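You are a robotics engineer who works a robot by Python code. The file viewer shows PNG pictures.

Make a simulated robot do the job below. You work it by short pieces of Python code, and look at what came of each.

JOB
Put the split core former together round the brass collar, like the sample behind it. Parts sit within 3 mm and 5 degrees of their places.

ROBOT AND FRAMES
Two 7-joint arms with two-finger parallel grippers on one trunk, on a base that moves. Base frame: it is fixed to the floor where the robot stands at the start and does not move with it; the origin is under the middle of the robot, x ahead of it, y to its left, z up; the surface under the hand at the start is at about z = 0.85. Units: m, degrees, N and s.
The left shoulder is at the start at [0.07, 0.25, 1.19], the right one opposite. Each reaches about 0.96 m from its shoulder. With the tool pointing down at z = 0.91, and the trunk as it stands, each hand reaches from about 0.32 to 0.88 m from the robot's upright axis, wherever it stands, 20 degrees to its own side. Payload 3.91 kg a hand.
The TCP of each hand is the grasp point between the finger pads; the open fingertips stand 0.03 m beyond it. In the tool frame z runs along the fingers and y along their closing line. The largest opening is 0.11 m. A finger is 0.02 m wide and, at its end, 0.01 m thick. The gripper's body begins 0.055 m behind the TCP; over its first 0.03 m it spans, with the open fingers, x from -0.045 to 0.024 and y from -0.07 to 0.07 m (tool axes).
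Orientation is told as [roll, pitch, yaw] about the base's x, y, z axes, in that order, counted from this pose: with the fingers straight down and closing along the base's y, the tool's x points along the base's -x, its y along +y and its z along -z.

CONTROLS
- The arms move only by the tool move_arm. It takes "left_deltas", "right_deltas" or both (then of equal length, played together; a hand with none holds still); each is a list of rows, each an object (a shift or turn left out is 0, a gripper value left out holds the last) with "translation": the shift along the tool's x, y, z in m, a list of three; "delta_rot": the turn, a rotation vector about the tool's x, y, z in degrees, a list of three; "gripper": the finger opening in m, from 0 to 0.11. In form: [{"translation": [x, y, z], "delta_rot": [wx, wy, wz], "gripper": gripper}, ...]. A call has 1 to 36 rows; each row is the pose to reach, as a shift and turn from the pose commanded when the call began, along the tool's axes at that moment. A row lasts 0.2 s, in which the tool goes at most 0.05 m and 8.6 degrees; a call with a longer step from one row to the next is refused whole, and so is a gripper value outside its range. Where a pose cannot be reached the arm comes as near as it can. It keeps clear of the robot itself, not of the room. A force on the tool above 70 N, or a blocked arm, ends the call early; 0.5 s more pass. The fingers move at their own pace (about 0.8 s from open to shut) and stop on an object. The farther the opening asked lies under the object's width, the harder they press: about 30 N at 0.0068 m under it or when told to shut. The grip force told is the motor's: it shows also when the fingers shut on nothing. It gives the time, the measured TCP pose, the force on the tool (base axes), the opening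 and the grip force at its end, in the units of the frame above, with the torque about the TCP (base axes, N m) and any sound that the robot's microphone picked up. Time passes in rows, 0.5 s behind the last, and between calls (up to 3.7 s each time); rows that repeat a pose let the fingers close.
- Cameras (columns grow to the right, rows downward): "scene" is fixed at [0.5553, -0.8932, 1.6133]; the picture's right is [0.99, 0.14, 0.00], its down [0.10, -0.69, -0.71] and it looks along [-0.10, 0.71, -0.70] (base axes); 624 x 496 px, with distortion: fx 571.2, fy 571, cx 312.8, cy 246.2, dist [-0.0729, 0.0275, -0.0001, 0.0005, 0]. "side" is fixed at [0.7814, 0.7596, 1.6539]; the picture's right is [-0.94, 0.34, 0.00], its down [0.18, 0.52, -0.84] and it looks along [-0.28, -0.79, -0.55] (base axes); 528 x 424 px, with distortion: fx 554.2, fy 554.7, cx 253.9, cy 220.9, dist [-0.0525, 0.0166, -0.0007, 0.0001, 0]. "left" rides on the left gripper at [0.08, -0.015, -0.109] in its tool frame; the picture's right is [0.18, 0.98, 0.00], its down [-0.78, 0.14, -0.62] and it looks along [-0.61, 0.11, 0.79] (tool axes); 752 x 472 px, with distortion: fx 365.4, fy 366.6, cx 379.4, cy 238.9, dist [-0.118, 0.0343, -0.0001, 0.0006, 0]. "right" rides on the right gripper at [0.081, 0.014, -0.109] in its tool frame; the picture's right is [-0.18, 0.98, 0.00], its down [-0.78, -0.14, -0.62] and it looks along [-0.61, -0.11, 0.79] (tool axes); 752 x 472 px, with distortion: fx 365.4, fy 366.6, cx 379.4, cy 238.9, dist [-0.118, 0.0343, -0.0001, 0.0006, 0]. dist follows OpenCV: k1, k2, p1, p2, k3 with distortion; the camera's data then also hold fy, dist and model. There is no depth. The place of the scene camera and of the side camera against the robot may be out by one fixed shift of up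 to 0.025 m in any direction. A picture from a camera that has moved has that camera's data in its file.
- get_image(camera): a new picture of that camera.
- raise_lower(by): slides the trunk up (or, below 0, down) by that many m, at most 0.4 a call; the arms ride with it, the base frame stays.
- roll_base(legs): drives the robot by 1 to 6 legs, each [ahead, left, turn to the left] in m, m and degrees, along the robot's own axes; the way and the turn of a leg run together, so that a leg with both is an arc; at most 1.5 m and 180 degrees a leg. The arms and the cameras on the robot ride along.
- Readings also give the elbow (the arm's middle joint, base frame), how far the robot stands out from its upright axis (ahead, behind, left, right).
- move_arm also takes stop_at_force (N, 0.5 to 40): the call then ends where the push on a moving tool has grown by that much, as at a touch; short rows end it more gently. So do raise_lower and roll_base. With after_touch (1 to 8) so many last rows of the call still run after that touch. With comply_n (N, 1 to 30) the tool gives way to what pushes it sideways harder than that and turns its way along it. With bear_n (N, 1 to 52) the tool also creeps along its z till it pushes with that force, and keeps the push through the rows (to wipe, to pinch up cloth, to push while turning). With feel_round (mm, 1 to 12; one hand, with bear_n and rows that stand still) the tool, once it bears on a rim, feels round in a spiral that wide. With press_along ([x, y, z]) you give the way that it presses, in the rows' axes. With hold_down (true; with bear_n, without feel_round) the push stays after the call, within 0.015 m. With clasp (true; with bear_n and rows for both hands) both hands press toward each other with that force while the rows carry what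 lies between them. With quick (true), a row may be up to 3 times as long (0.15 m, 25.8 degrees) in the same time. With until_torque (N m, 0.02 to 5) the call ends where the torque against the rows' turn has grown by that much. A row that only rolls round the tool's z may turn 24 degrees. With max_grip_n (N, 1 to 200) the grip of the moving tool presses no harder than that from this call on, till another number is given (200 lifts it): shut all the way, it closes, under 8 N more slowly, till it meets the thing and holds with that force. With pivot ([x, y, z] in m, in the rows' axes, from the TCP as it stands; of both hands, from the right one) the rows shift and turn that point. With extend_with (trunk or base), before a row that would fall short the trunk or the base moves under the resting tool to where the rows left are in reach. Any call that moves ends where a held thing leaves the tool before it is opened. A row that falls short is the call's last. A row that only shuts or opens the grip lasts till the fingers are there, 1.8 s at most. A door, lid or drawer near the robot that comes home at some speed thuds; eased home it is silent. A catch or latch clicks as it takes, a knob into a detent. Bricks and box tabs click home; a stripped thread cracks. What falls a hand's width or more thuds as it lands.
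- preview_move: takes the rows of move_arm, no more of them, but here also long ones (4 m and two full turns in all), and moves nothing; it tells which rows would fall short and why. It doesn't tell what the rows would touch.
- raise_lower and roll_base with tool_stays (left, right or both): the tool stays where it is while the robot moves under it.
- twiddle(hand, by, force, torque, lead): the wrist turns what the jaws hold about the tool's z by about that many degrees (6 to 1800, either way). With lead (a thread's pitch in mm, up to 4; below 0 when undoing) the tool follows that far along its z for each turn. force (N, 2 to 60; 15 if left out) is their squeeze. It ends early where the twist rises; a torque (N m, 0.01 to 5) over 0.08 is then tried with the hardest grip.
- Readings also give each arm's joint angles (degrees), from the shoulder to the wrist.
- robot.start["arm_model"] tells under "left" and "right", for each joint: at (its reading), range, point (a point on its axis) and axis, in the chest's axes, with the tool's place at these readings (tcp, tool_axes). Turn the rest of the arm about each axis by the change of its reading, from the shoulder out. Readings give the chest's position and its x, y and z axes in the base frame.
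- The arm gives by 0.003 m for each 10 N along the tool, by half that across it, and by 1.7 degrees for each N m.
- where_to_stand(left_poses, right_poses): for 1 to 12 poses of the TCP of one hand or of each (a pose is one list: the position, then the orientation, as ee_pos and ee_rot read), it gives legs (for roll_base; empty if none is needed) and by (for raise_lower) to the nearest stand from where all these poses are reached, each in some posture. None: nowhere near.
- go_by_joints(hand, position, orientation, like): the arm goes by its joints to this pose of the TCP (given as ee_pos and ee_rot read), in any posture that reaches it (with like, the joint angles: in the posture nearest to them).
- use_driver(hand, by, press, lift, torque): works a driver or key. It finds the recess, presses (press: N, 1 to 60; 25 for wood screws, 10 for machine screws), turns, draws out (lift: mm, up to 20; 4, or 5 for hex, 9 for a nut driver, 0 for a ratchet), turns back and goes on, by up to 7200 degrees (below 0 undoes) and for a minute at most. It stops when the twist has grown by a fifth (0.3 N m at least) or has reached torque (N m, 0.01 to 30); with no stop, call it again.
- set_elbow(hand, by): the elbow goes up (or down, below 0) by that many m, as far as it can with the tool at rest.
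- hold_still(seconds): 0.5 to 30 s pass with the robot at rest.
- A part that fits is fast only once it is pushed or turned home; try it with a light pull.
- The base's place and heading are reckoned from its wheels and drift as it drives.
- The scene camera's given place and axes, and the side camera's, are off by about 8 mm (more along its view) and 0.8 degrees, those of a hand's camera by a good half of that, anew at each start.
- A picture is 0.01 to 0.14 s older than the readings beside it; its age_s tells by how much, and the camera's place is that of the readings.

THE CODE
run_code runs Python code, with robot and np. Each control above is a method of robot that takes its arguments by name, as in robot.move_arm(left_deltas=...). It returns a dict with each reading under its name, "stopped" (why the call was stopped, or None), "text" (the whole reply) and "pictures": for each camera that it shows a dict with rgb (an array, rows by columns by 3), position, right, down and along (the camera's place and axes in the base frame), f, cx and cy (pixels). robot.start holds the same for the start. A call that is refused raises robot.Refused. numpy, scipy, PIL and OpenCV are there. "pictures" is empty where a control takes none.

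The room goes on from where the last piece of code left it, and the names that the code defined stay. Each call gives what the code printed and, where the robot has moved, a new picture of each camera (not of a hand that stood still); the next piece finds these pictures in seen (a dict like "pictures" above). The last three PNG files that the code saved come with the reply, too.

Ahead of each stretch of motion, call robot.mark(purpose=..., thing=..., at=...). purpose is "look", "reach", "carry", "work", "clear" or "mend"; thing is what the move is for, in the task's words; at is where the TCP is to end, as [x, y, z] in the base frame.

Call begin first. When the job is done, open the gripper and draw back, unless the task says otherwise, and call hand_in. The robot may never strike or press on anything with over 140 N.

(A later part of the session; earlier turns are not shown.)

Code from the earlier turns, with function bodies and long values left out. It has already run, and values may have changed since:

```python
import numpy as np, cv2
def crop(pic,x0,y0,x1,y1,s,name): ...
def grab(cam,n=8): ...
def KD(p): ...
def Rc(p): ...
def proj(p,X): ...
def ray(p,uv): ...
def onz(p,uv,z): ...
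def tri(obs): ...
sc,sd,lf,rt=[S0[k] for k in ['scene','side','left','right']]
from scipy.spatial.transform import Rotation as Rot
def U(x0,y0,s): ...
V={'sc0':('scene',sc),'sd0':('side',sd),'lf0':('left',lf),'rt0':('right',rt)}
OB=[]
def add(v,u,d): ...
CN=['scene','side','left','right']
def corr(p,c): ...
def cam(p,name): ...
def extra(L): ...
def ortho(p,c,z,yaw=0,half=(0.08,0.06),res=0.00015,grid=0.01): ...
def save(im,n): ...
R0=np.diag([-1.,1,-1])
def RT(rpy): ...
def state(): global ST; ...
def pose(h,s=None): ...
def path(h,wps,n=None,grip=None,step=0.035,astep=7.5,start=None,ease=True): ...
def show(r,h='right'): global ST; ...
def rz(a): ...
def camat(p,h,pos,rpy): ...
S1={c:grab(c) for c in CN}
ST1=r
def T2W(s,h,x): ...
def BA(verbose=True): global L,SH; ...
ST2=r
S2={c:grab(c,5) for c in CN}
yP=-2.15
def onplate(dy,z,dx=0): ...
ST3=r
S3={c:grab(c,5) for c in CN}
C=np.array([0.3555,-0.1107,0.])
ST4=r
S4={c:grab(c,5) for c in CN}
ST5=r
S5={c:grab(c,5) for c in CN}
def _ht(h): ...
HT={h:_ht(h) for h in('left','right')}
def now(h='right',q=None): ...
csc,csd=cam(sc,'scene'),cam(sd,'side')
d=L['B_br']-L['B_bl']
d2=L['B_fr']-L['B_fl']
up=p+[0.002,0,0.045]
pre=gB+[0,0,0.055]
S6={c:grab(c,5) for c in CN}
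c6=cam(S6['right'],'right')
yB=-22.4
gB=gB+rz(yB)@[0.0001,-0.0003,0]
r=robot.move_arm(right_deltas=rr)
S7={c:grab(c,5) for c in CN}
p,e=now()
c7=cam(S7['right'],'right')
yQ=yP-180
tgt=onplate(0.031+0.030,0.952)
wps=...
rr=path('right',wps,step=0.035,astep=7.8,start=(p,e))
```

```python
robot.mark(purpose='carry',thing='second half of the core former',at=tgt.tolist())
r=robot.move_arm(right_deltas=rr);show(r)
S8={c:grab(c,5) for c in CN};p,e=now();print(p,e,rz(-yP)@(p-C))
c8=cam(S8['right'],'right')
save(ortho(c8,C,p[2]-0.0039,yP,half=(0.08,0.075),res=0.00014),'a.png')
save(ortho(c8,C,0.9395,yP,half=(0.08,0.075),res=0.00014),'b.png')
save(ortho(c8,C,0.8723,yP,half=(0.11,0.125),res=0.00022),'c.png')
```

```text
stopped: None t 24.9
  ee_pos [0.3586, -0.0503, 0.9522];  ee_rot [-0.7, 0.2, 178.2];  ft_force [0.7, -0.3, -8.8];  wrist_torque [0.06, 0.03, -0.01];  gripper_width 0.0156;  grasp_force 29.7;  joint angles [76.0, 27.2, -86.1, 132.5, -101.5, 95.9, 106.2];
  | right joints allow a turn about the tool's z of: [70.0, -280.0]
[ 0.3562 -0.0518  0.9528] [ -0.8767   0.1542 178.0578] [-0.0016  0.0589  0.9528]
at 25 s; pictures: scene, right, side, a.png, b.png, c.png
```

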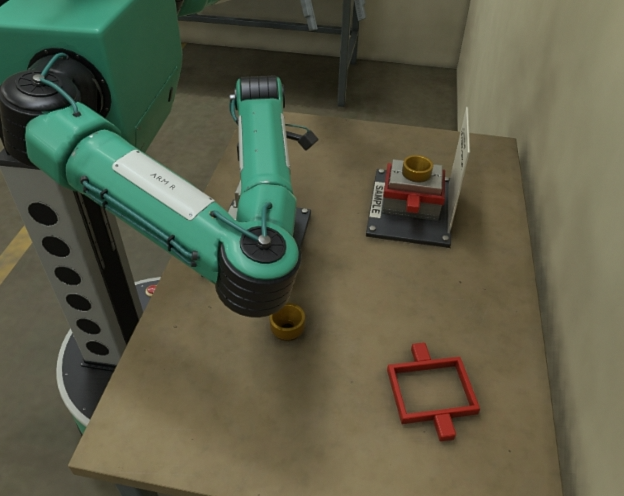

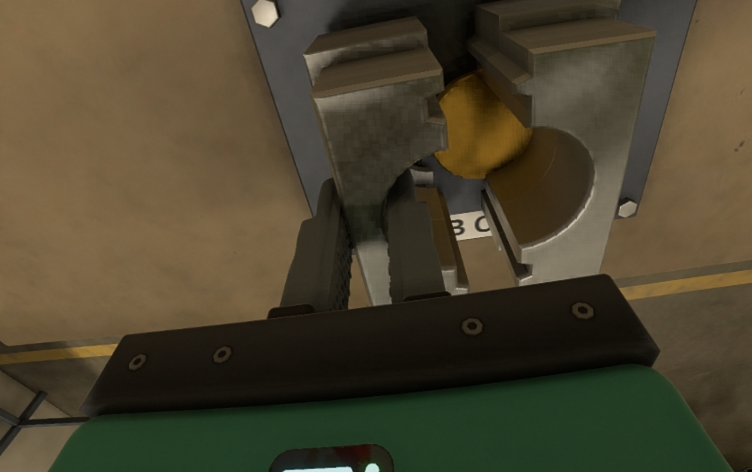

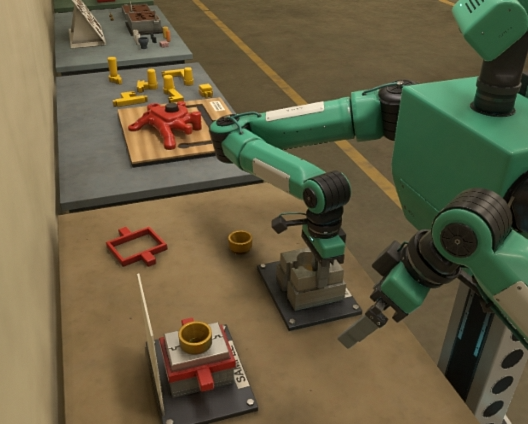

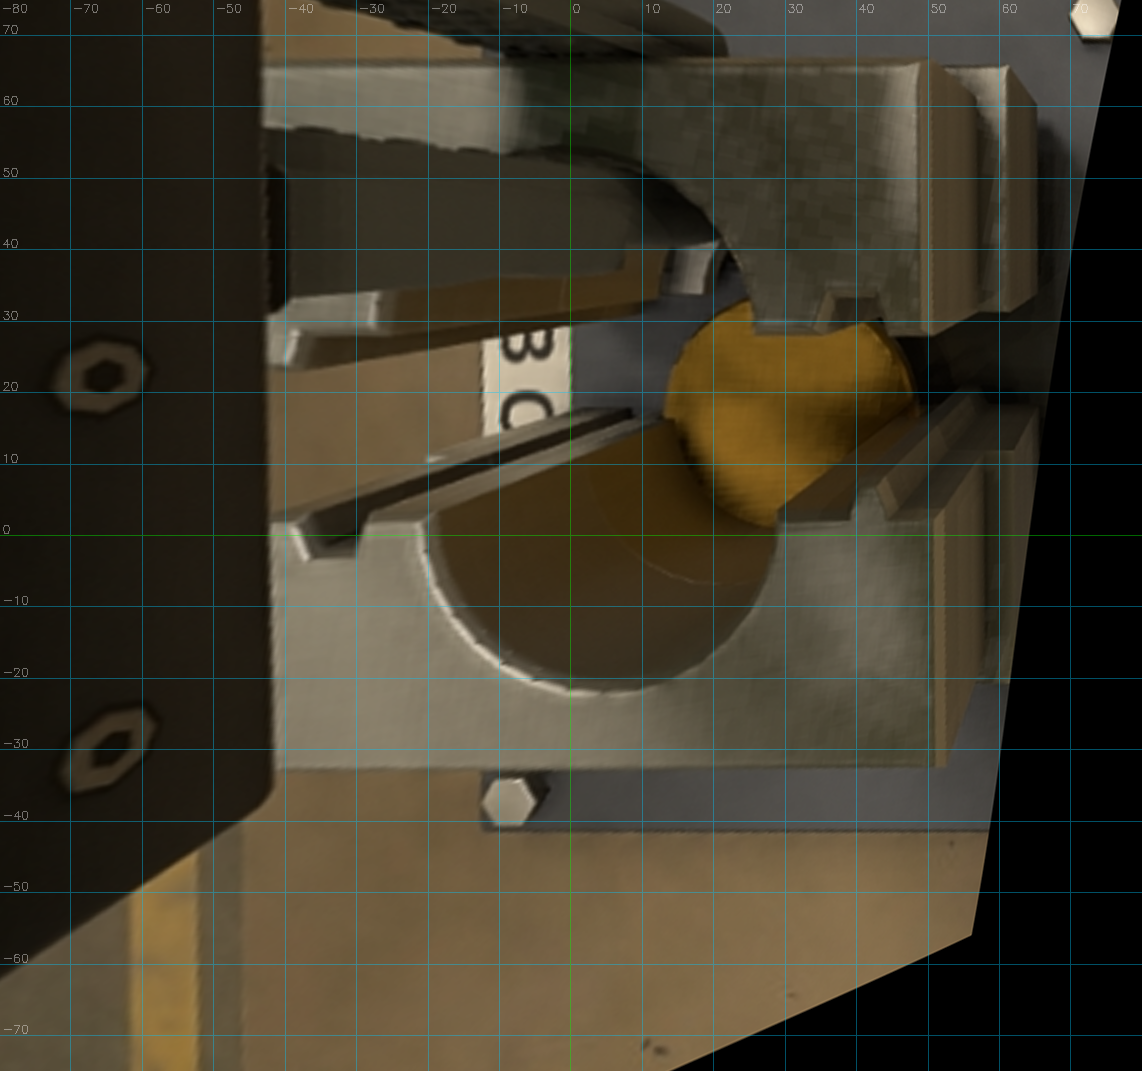

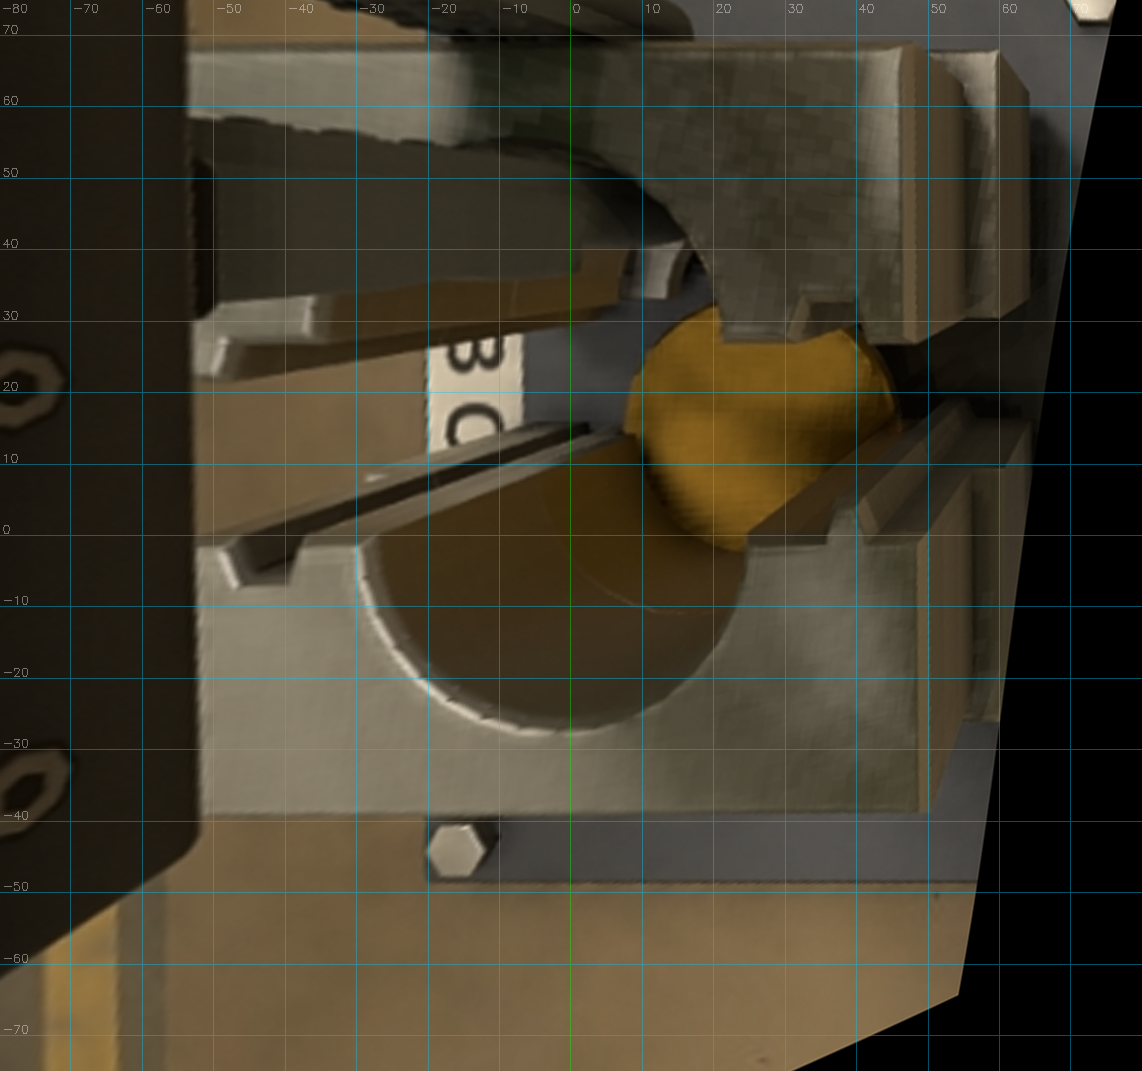

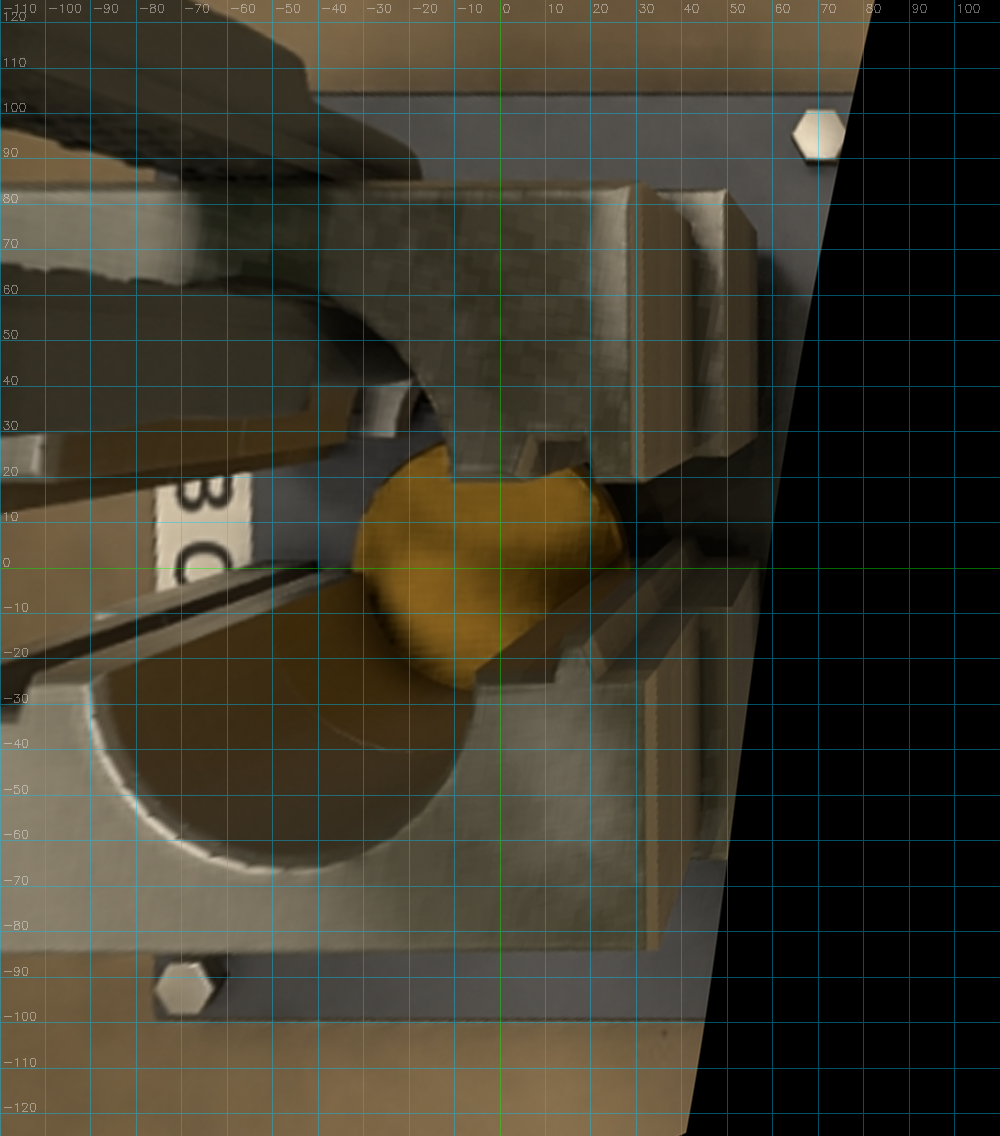

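```python
V['rt3']=('right',S3['right']);V['rt4']=('right',S4['right']);V['rt5']=('right',S5['right']);V['rt8']=('right',S8['right']);V['rt6']=('right',S6['right']);V['rt2']=('right',S2['right'])
tiles=[];keys=[]
for v,k in [('rt3','WB2'),('rt3','WB4'),('rt4','WB2'),('rt4','WB4'),('rt5','WB2'),('rt5','WB4'),('rt8','WB2'),('rt8','WB4'),('rt2','WB3'),('rt5','SB1')]:
    q=cam(V[v][1],'right');uv=proj(q,L[k])[0];x0,y0=np.round(uv).astype(int)-20
    im=np.pad(q['rgb'],((40,40),(40,40),(0,0)))[y0+40:y0+80,x0+40:x0+80]
    t=cv2.resize(im,None,fx=8,fy=8,interpolation=cv2.INTER_CUBIC);t=np.clip(t*1.4,0,255).astype(np.uint8)
    cv2.drawMarker(t,tuple(np.round((uv-[x0,y0]+.5)*8-.5).astype(int).tolist()),(255,0,0),0,10,1)
    tiles.append(t);keys.append((v,k,x0,y0))
save(np.vstack([np.hstack(tiles[:5]),np.hstack(tiles[5:])]),'a.png');print(keys)
crop(S6['right'],0,0,460,290,3,'b.png')
```

```text
[('rt3', 'WB2', np.int64(243), np.int64(-9)), ('rt3', 'WB4', np.int64(608), np.int64(187)), ('rt4', 'WB2', np.int64(236), np.int64(-9)), ('rt4', 'WB4', np.int64(612), np.int64(192)), ('rt5', 'WB2', np.int64(174), np.int64(7)), ('rt5', 'WB4', np.int64(567), np.int64(199)), ('rt8', 'WB2', np.int64(608), np.int64(186)), ('rt8', 'WB4', np.int64(243), np.int64(-13)), ('rt2', 'WB3', np.int64(656), np.int64(264)), ('rt5', 'SB1', np.int64(723), np.int64(301))]
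at 25 s; pictures: a.png, b.png
```

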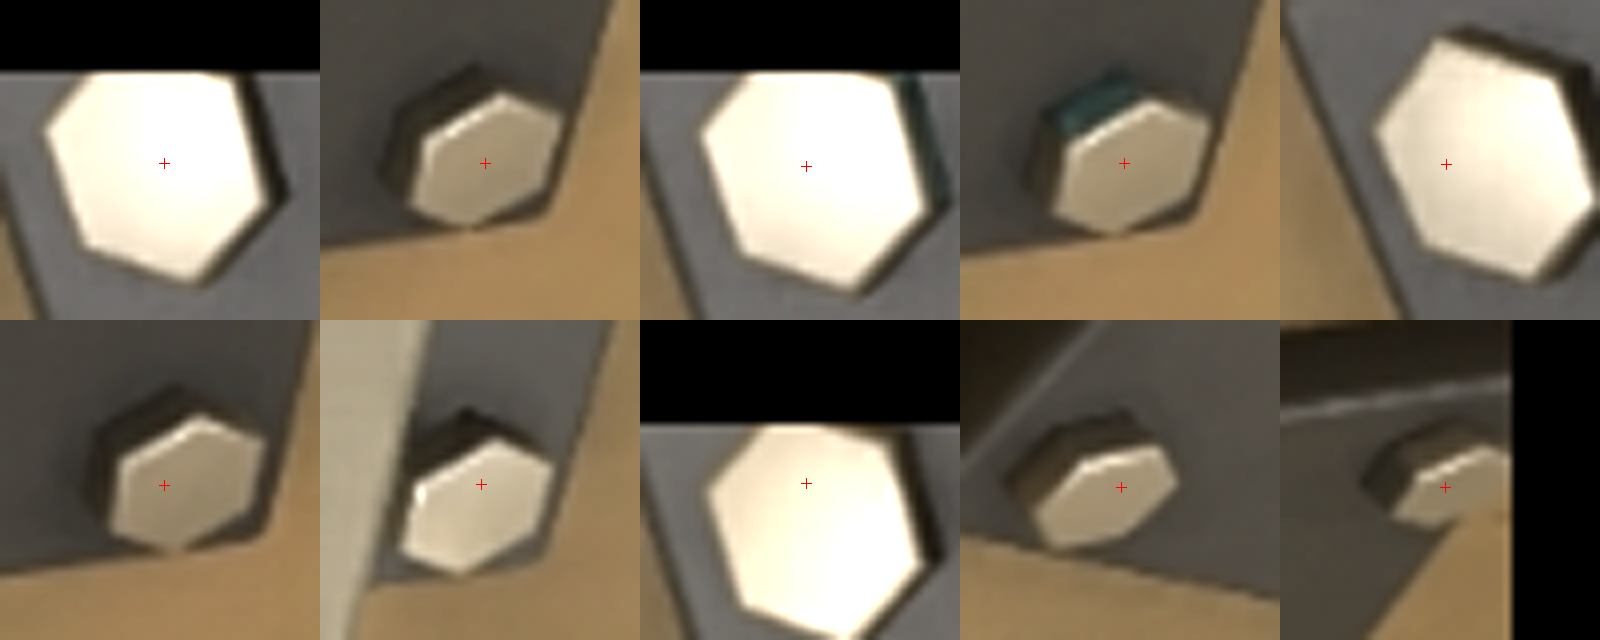

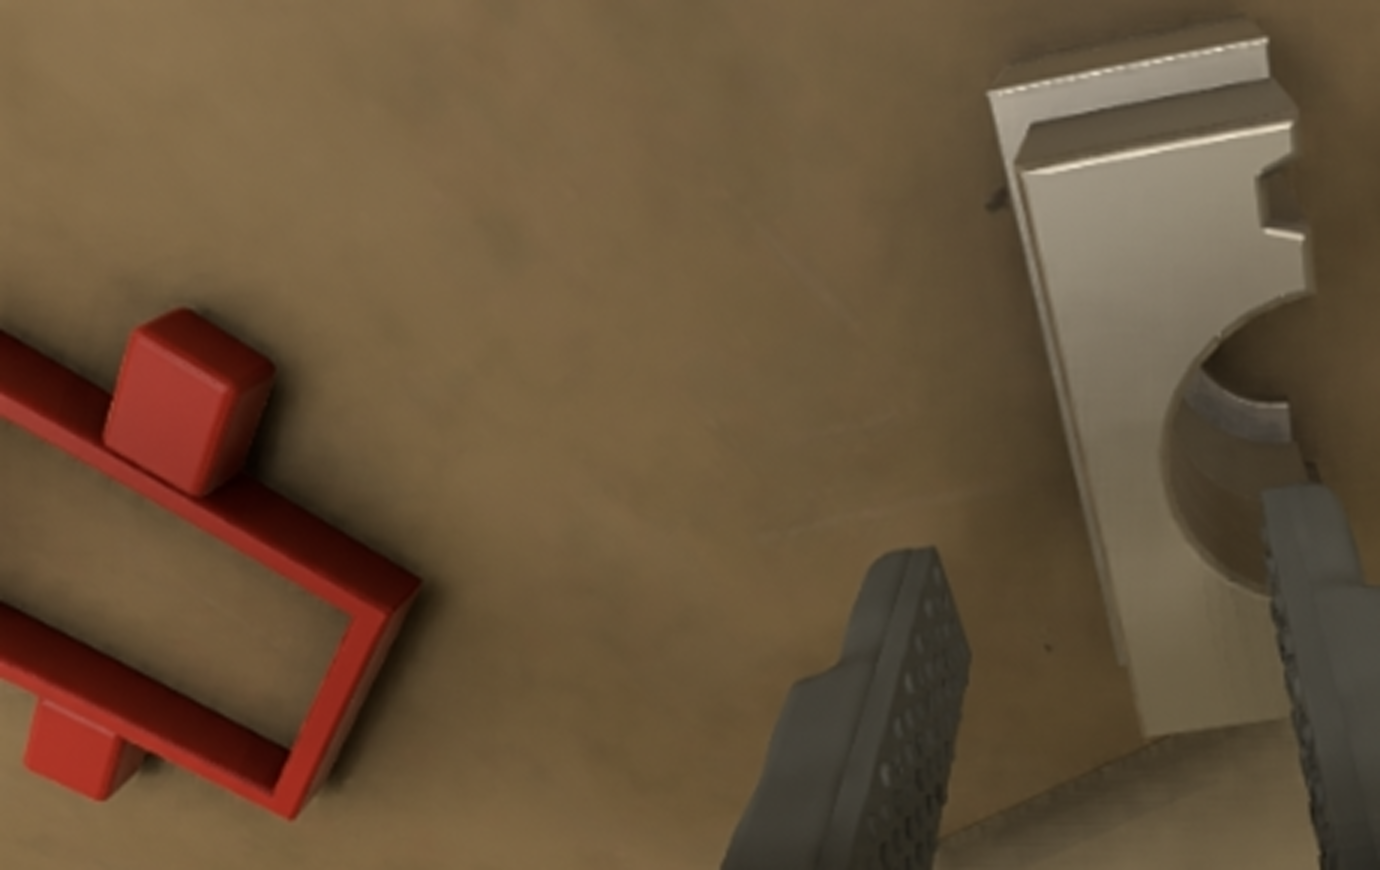

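```python
pk=[(157,167),(485,160),(812,173),(1131,166),(1485,163),(187,482),(476,506),(815,528),(1104,496)]
for i,(v,k,x0,y0) in enumerate(keys[:9]):
    OB.append((v,k,np.array(U(x0,y0,8)(pk[i][0]-320*(i%5),pk[i][1]-320*(i//5)))))
add('rt6',U(0,0,3),dict(B_bl=(1017,168),B_br=(1145,738),Fi4=(349,615),Fi3=(272,792),Fo4=(389,615),Fo3=(293,821)))
BA()
for k in ['WB2','WB3','WB4','COL','CUP','Fi1','Fi2','Fi3','Fi4']:print(k,L[k])
c8=cam(S8['right'],'right')
save(np.hstack([ortho(c8,C,p[2]-0.0039,yP,half=(0.06,0.075),res=0.00014),ortho(c8,C,0.9395,yP,half=(0.06,0.075),res=0.00014)]),'a.png')
tgt=onplate(0.031+0.027,0.939,-0.0022)
rr=path('right',[(tgt*[1,1,0]+[0,0,0.947],[0,0,yQ]),(tgt,[0,0,yQ])],n=5,ease=False,start=now())
robot.mark(purpose='carry',thing='second half of the core former',at=tgt.tolist())
r=robot.move_arm(right_deltas=rr,stop_at_force=4);show(r)
S9={c:grab(c,5) for c in CN};p,e=now();print(p,e,rz(-yP)@(p-C))
save(ortho(cam(S9['right'],'right'),C,0.9395,yP,half=(0.08,0.075),res=0.00014),'b.png')
```

```text
scene [ 0.5  1.  -4.3] [-0.18 -0.5   0.71]
side [-0.2 -1.8 -4.8] [ 0.5   0.09 -0.02]
left [-2.7  1.1 -3. ] [-0.09  0.07  0.02]
right [ 3.7 -1.5  2.6] [ 0.21 -0.4  -0.33]
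SH [ 6.4 -8.2 23.5]
sc0 rms 0.2 []
sd0 rms 0.23 []
lf0 rms 0.18 []
rt0 rms 0.11 []
rt1 rms 0.11 []
lf1 rms 0.17 []
sc1 rms 0.12 []
rt3 rms 0.12 []
rt4 rms 0.05 []
rt5 rms 0.15 []
rt8 rms 0.05 []
rt6 rms 0.15 []
rt2 rms 0.18 []
[[1.8, 0.2], [2.6, 1.5], [-0.6, 0.5], [-0.9, 0.6], [1.2, 0.1], [1.6, 2.0], [-3.7, 0.2]]
WB2 [ 0.2781 -0.2056  0.8655]
WB3 [ 0.4237 -0.2114  0.8657]
WB4 [ 0.4307 -0.0158  0.8657]
COL [ 0.3542 -0.1102  0.873 ]
CUP [ 0.446  -0.3121  0.8833]
Fi1 [ 0.6302 -0.3764  0.8667]
Fi2 [ 0.6527 -0.4549  0.8667]
Fi3 [ 0.754  -0.4255  0.8661]
Fi4 [ 0.7313 -0.3467  0.8669]
stopped: stopped in row 5 (right hand): the force on the tool changed by as much as was asked; the commanded pose now lies on the row's line, as far along as the tool got t 26.4
  ee_pos [0.3569, -0.0512, 0.9451];  ee_rot [0.2, -0.1, 178.1];  ft_force [0.4, -0.5, -7.2];  wrist_torque [0.05, -0.1, 0.03];  gripper_width 0.0156;  grasp_force 30.2;  joint angles [75.4, 27.0, -86.9, 132.1, -102.2, 96.0, 106.0];
  | right joints allow a turn about the tool's z of: [70.0, -280.0]
  | stopped in row 5 (right hand): the force on the tool changed by as much as was asked; the commanded pose now lies on the row's line, as far along as the tool got
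[ 0.355 -0.051  0.944] [ -0.0412  -0.1331 177.9442] [-0.0028  0.0596  0.944 ]
at 26 s; pictures: scene, right, side, a.png, b.png
```

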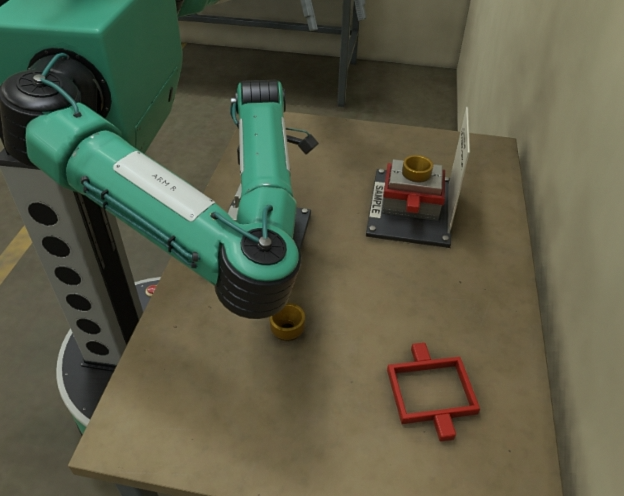

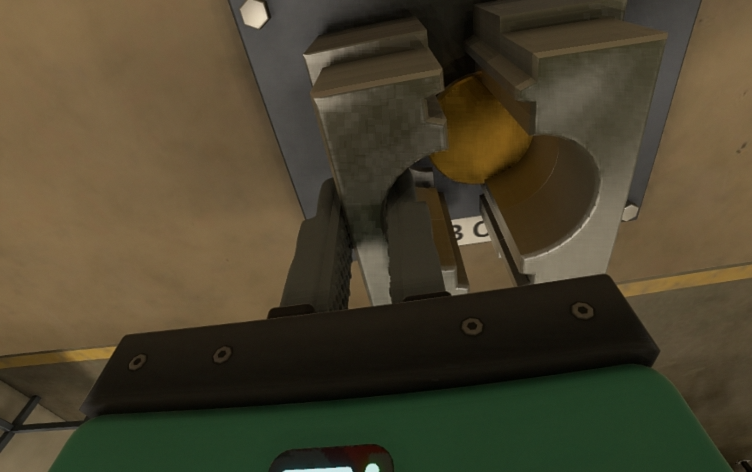

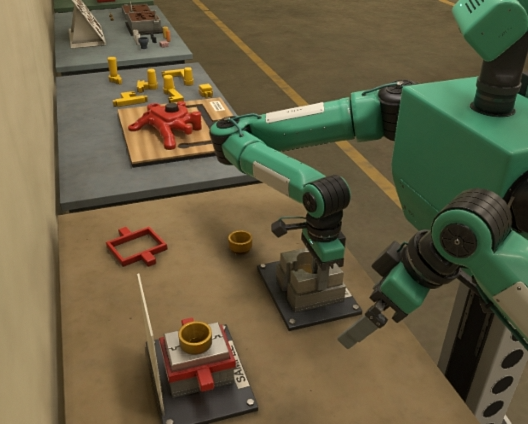

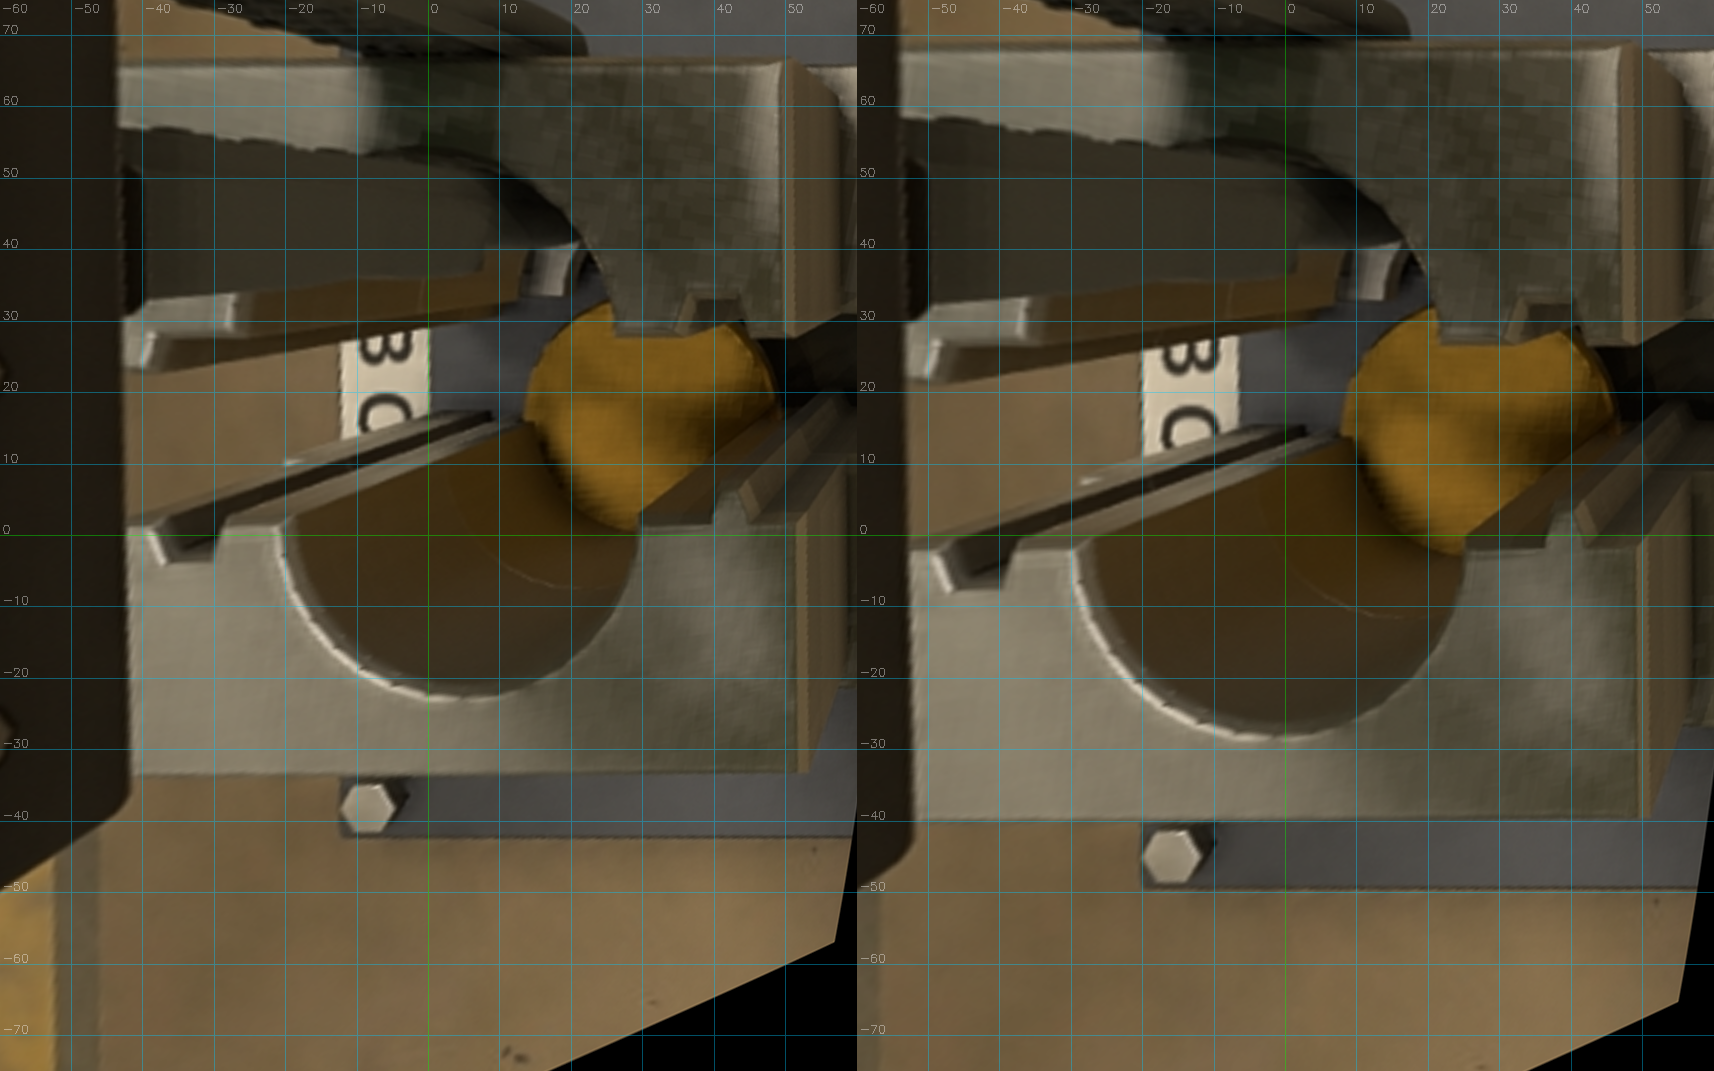

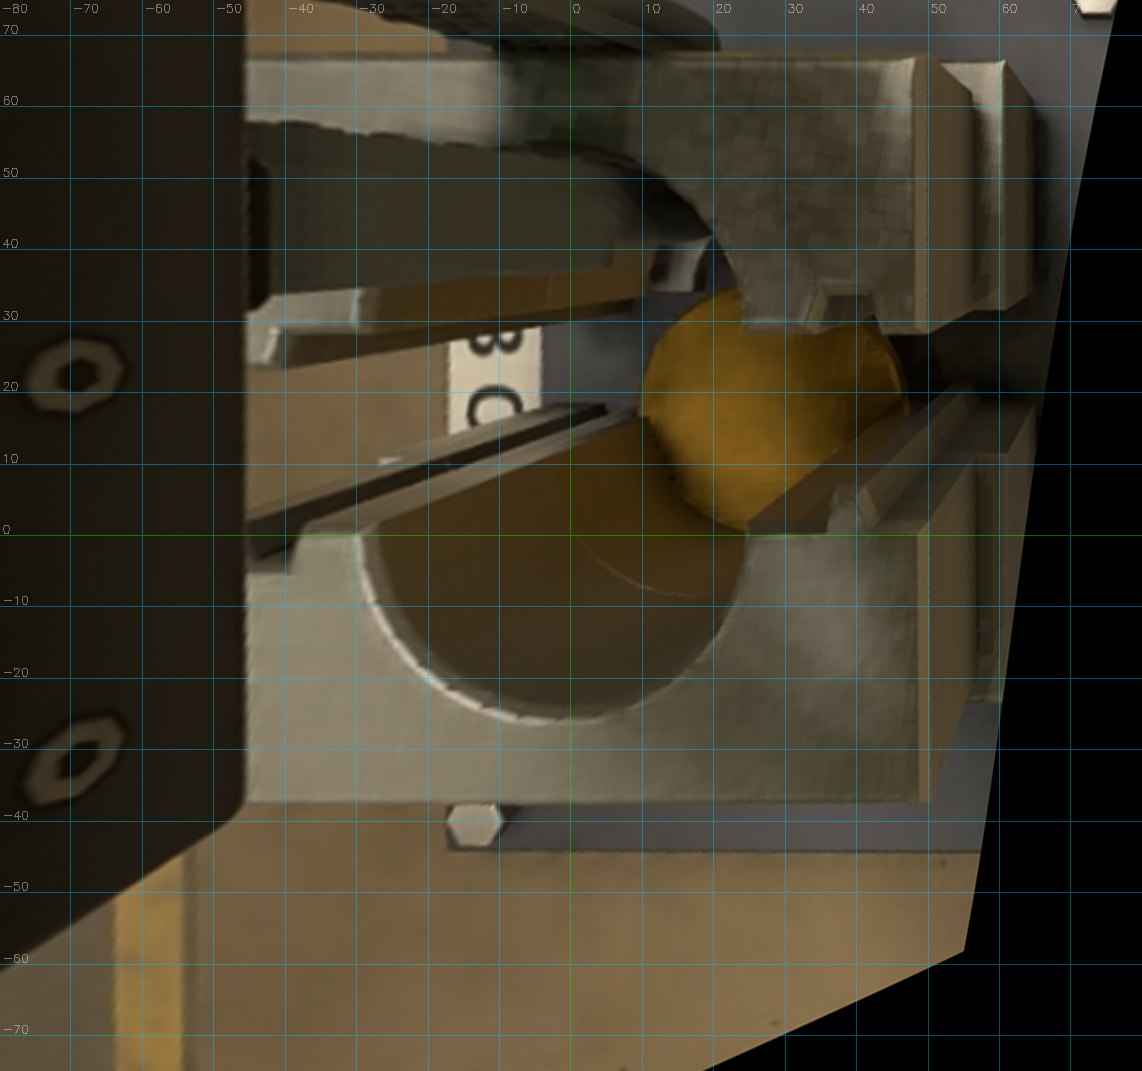

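```python
tgt=onplate(0.0307,0.9428,-0.0027)
rr=path('right',[(onplate(0.056,0.9428,-0.0028),[0,0,yQ]),(tgt,[0,0,yQ])],n=8,ease=False,start=now())
robot.mark(purpose='carry',thing='second half of the core former',at=tgt.tolist())
r=robot.move_arm(right_deltas=rr,stop_at_force=12);show(r)
S10={c:grab(c,5) for c in CN};p,e=now();print(p,e,rz(-yP)@(p-C))
save(ortho(cam(S10['right'],'right'),C,0.9395,yP,half=(0.08,0.06),res=0.00012),'a.png')
crop(S10['left'],40,0,260,180,6,'c.png')
crop(S10['side'],250,220,370,340,8,'b.png')
```

```text
stopped: None t 28.5
  ee_pos [0.3557, -0.0777, 0.9452];  ee_rot [-0.1, -0.1, 177.8];  ft_force [1.4, 5.8, -4.9];  wrist_torque [0.33, 0.05, 0.01];  gripper_width 0.0156;  grasp_force 29.7;  joint angles [75.0, 32.1, -86.6, 134.9, -102.5, 95.4, 104.0];
  | right joints allow a turn about the tool's z of: [70.0, -280.0]
[ 0.353  -0.0787  0.9443] [ -0.2671  -0.0374 177.8051] [-0.0037  0.0319  0.9443]
at 29 s; pictures: scene, right, side, a.png, c.png, b.png
```

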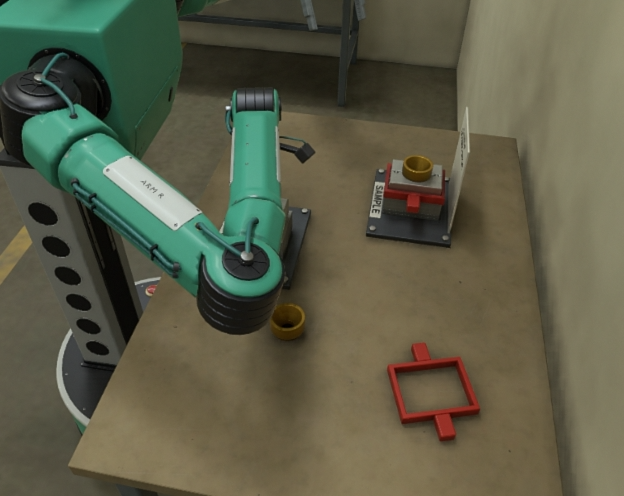

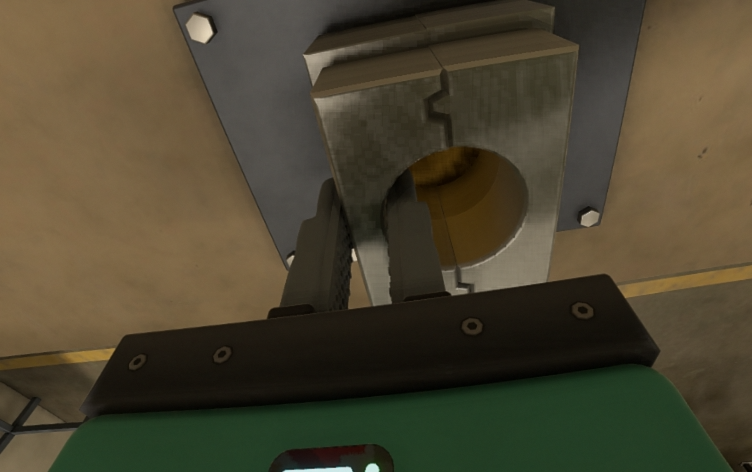

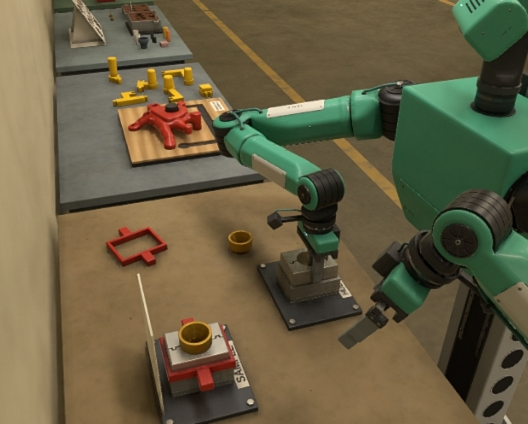

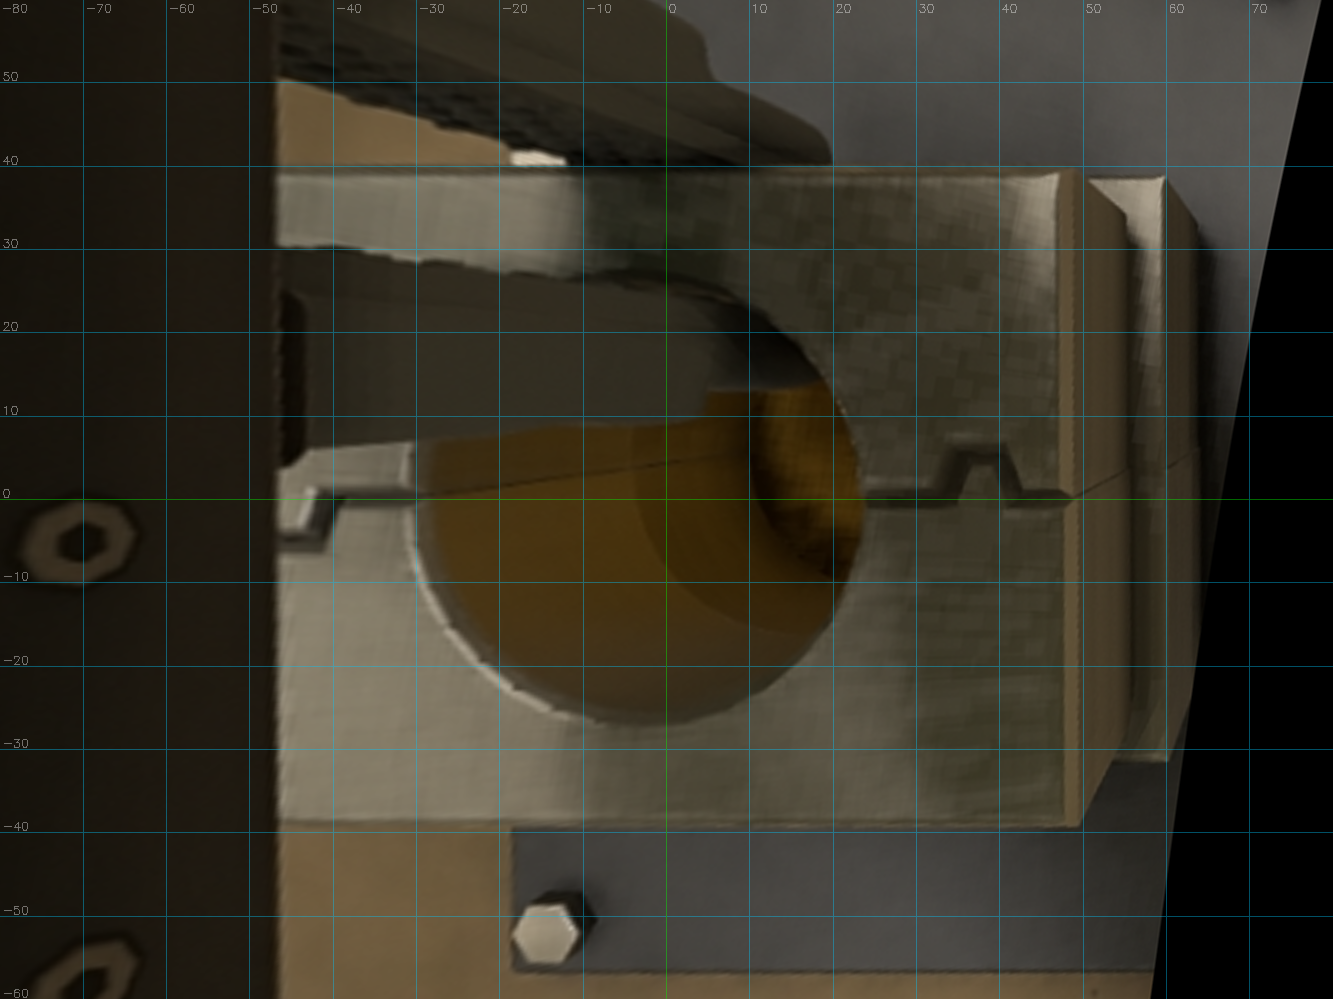

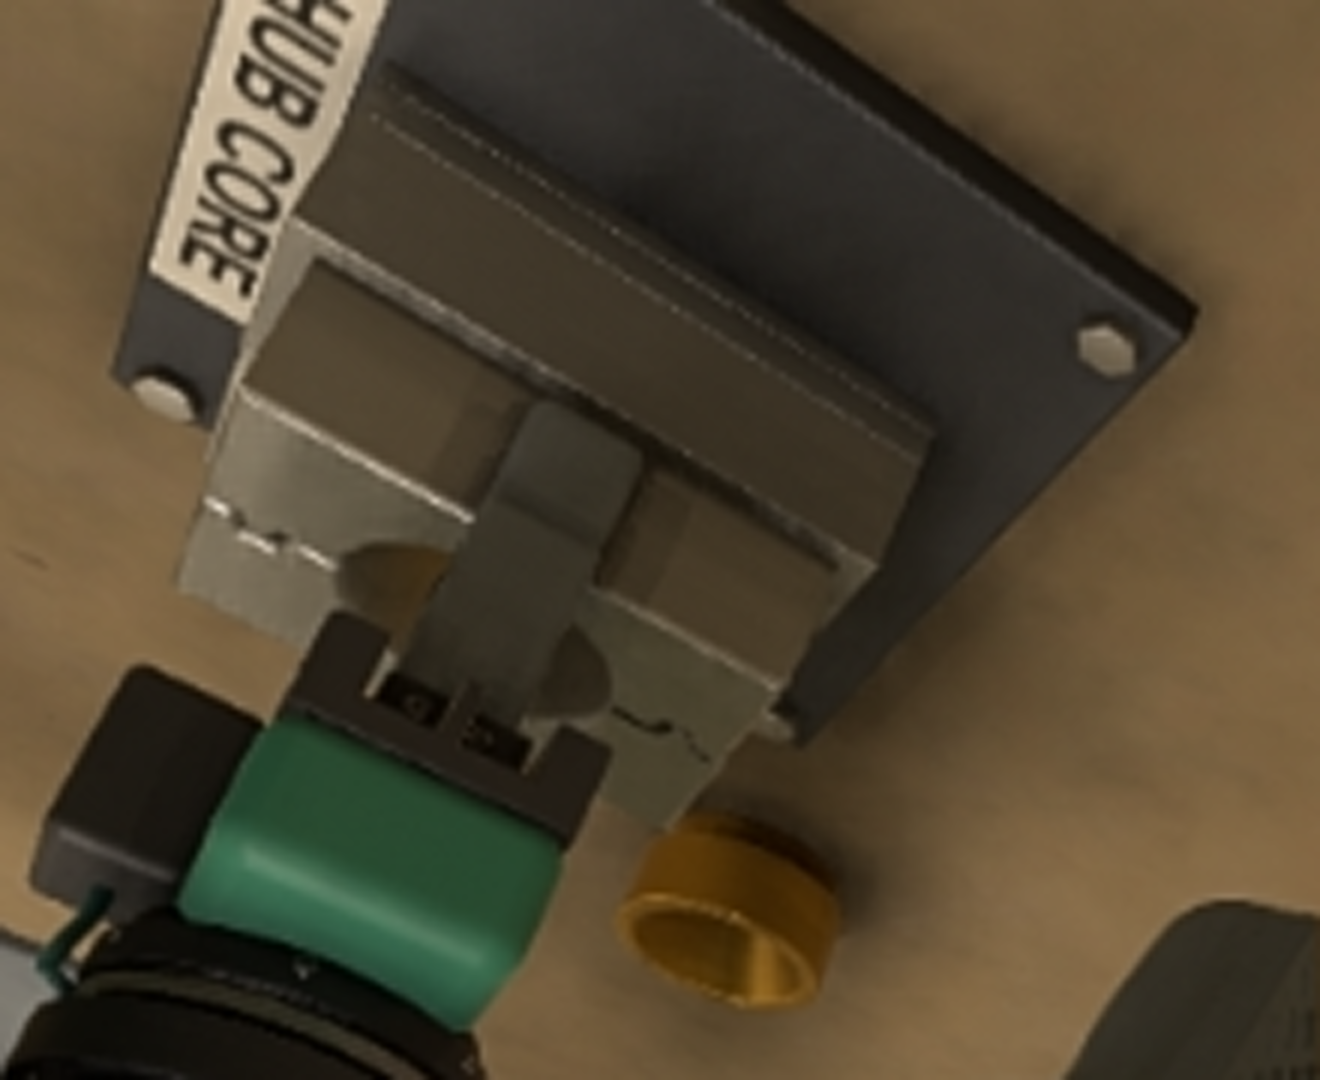

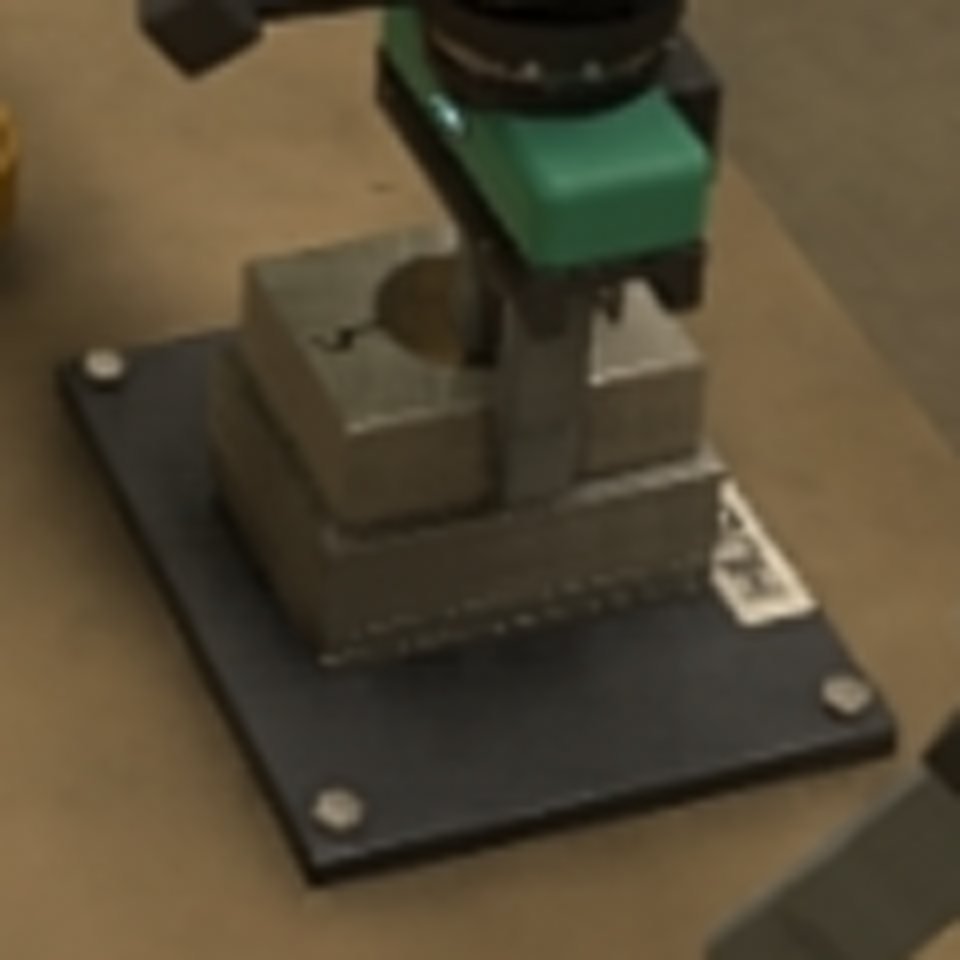

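```python
Fc=np.mean([L[k] for k in['Fi1','Fi2','Fi3','Fi4','Fo1','Fo2','Fo3','Fo4']],0)
d=L['Fi4']-L['Fi1']+L['Fi3']-L['Fi2'];yF=np.degrees(np.arctan2(d[1],d[0]));print(Fc,yF)
gF=Fc+rz(yF)@[0.0245,0,0];gF[2]=0.884
p,e=now();e[2]-=360
up=p+[0.0,0,0.045]
rr=[{'gripper':0.034}]+path('right',[(up,[0,0,yQ])],start=(p,e),n=3,ease=False)
pre=gF+[0,0,0.05]
r2=path('right',[(up+[0.05,-0.04,0.015],[0,0,yQ+3]),(pre+[-0.05,0.04,0.035],[0,0,yF-182]),(pre,[0,0,yF-180])],start=(up,np.array([0,0,yQ])),step=0.042,grip=0.11)
robot.mark(purpose='clear',thing='second half of the core former',at=up.tolist())
r=robot.move_arm(right_deltas=rr);show(r)
assert r['stopped'] is None
print(robot.preview_move(right_deltas=r2)['text'])
robot.mark(purpose='reach',thing='red clamp frame',at=pre.tolist())
r=robot.move_arm(right_deltas=r2);show(r)
S11={c:grab(c,5) for c in CN};print(now())
save(ortho(cam(S11['right'],'right'),Fc,Fc[2],yF,half=(0.09,0.09),res=0.00016),'a.png')
save(np.hstack([ortho(cam(S11[c],c),C,0.9395,yP,half=(0.07,0.06),res=0.00024) for c in('scene','side','left')]),'b.png')
```

```text
[ 0.6921 -0.4008  0.8664] 16.286052356731748
stopped: None t 30.9
  ee_pos [0.3548, -0.079, 0.9886];  ee_rot [0.9, 0.2, 177.8];  ft_force [0.3, 0.1, 0.3];  wrist_torque [0.0, 0.01, 0.0];  gripper_width 0.0337;  grasp_force 0.0;  joint angles [79.4, 30.9, -82.2, 135.5, -94.8, 99.0, 105.8];
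  | right joints allow a turn about the tool's z of: [70.0, -270.0]
every row is in reach
stopped: None t 34.6
  ee_pos [0.7188, -0.3976, 0.938];  ee_rot [0.4, 0.0, -163.8];  ft_force [0.1, 0.1, 0.2];  wrist_torque [0.01, 0.02, 0.03];  gripper_width 0.1101;  grasp_force 0.0;  joint angles [78.9, 44.7, -79.4, 67.7, -98.8, 89.5, 6.1];
  | right joints allow a turn about the tool's z of: [160.0, -170.0]
(array([ 0.7164, -0.3977,  0.9377]), array([   0.2682,   -0.0002, -163.8635]))
at 35 s; pictures: scene, right, side, a.png, b.png
```

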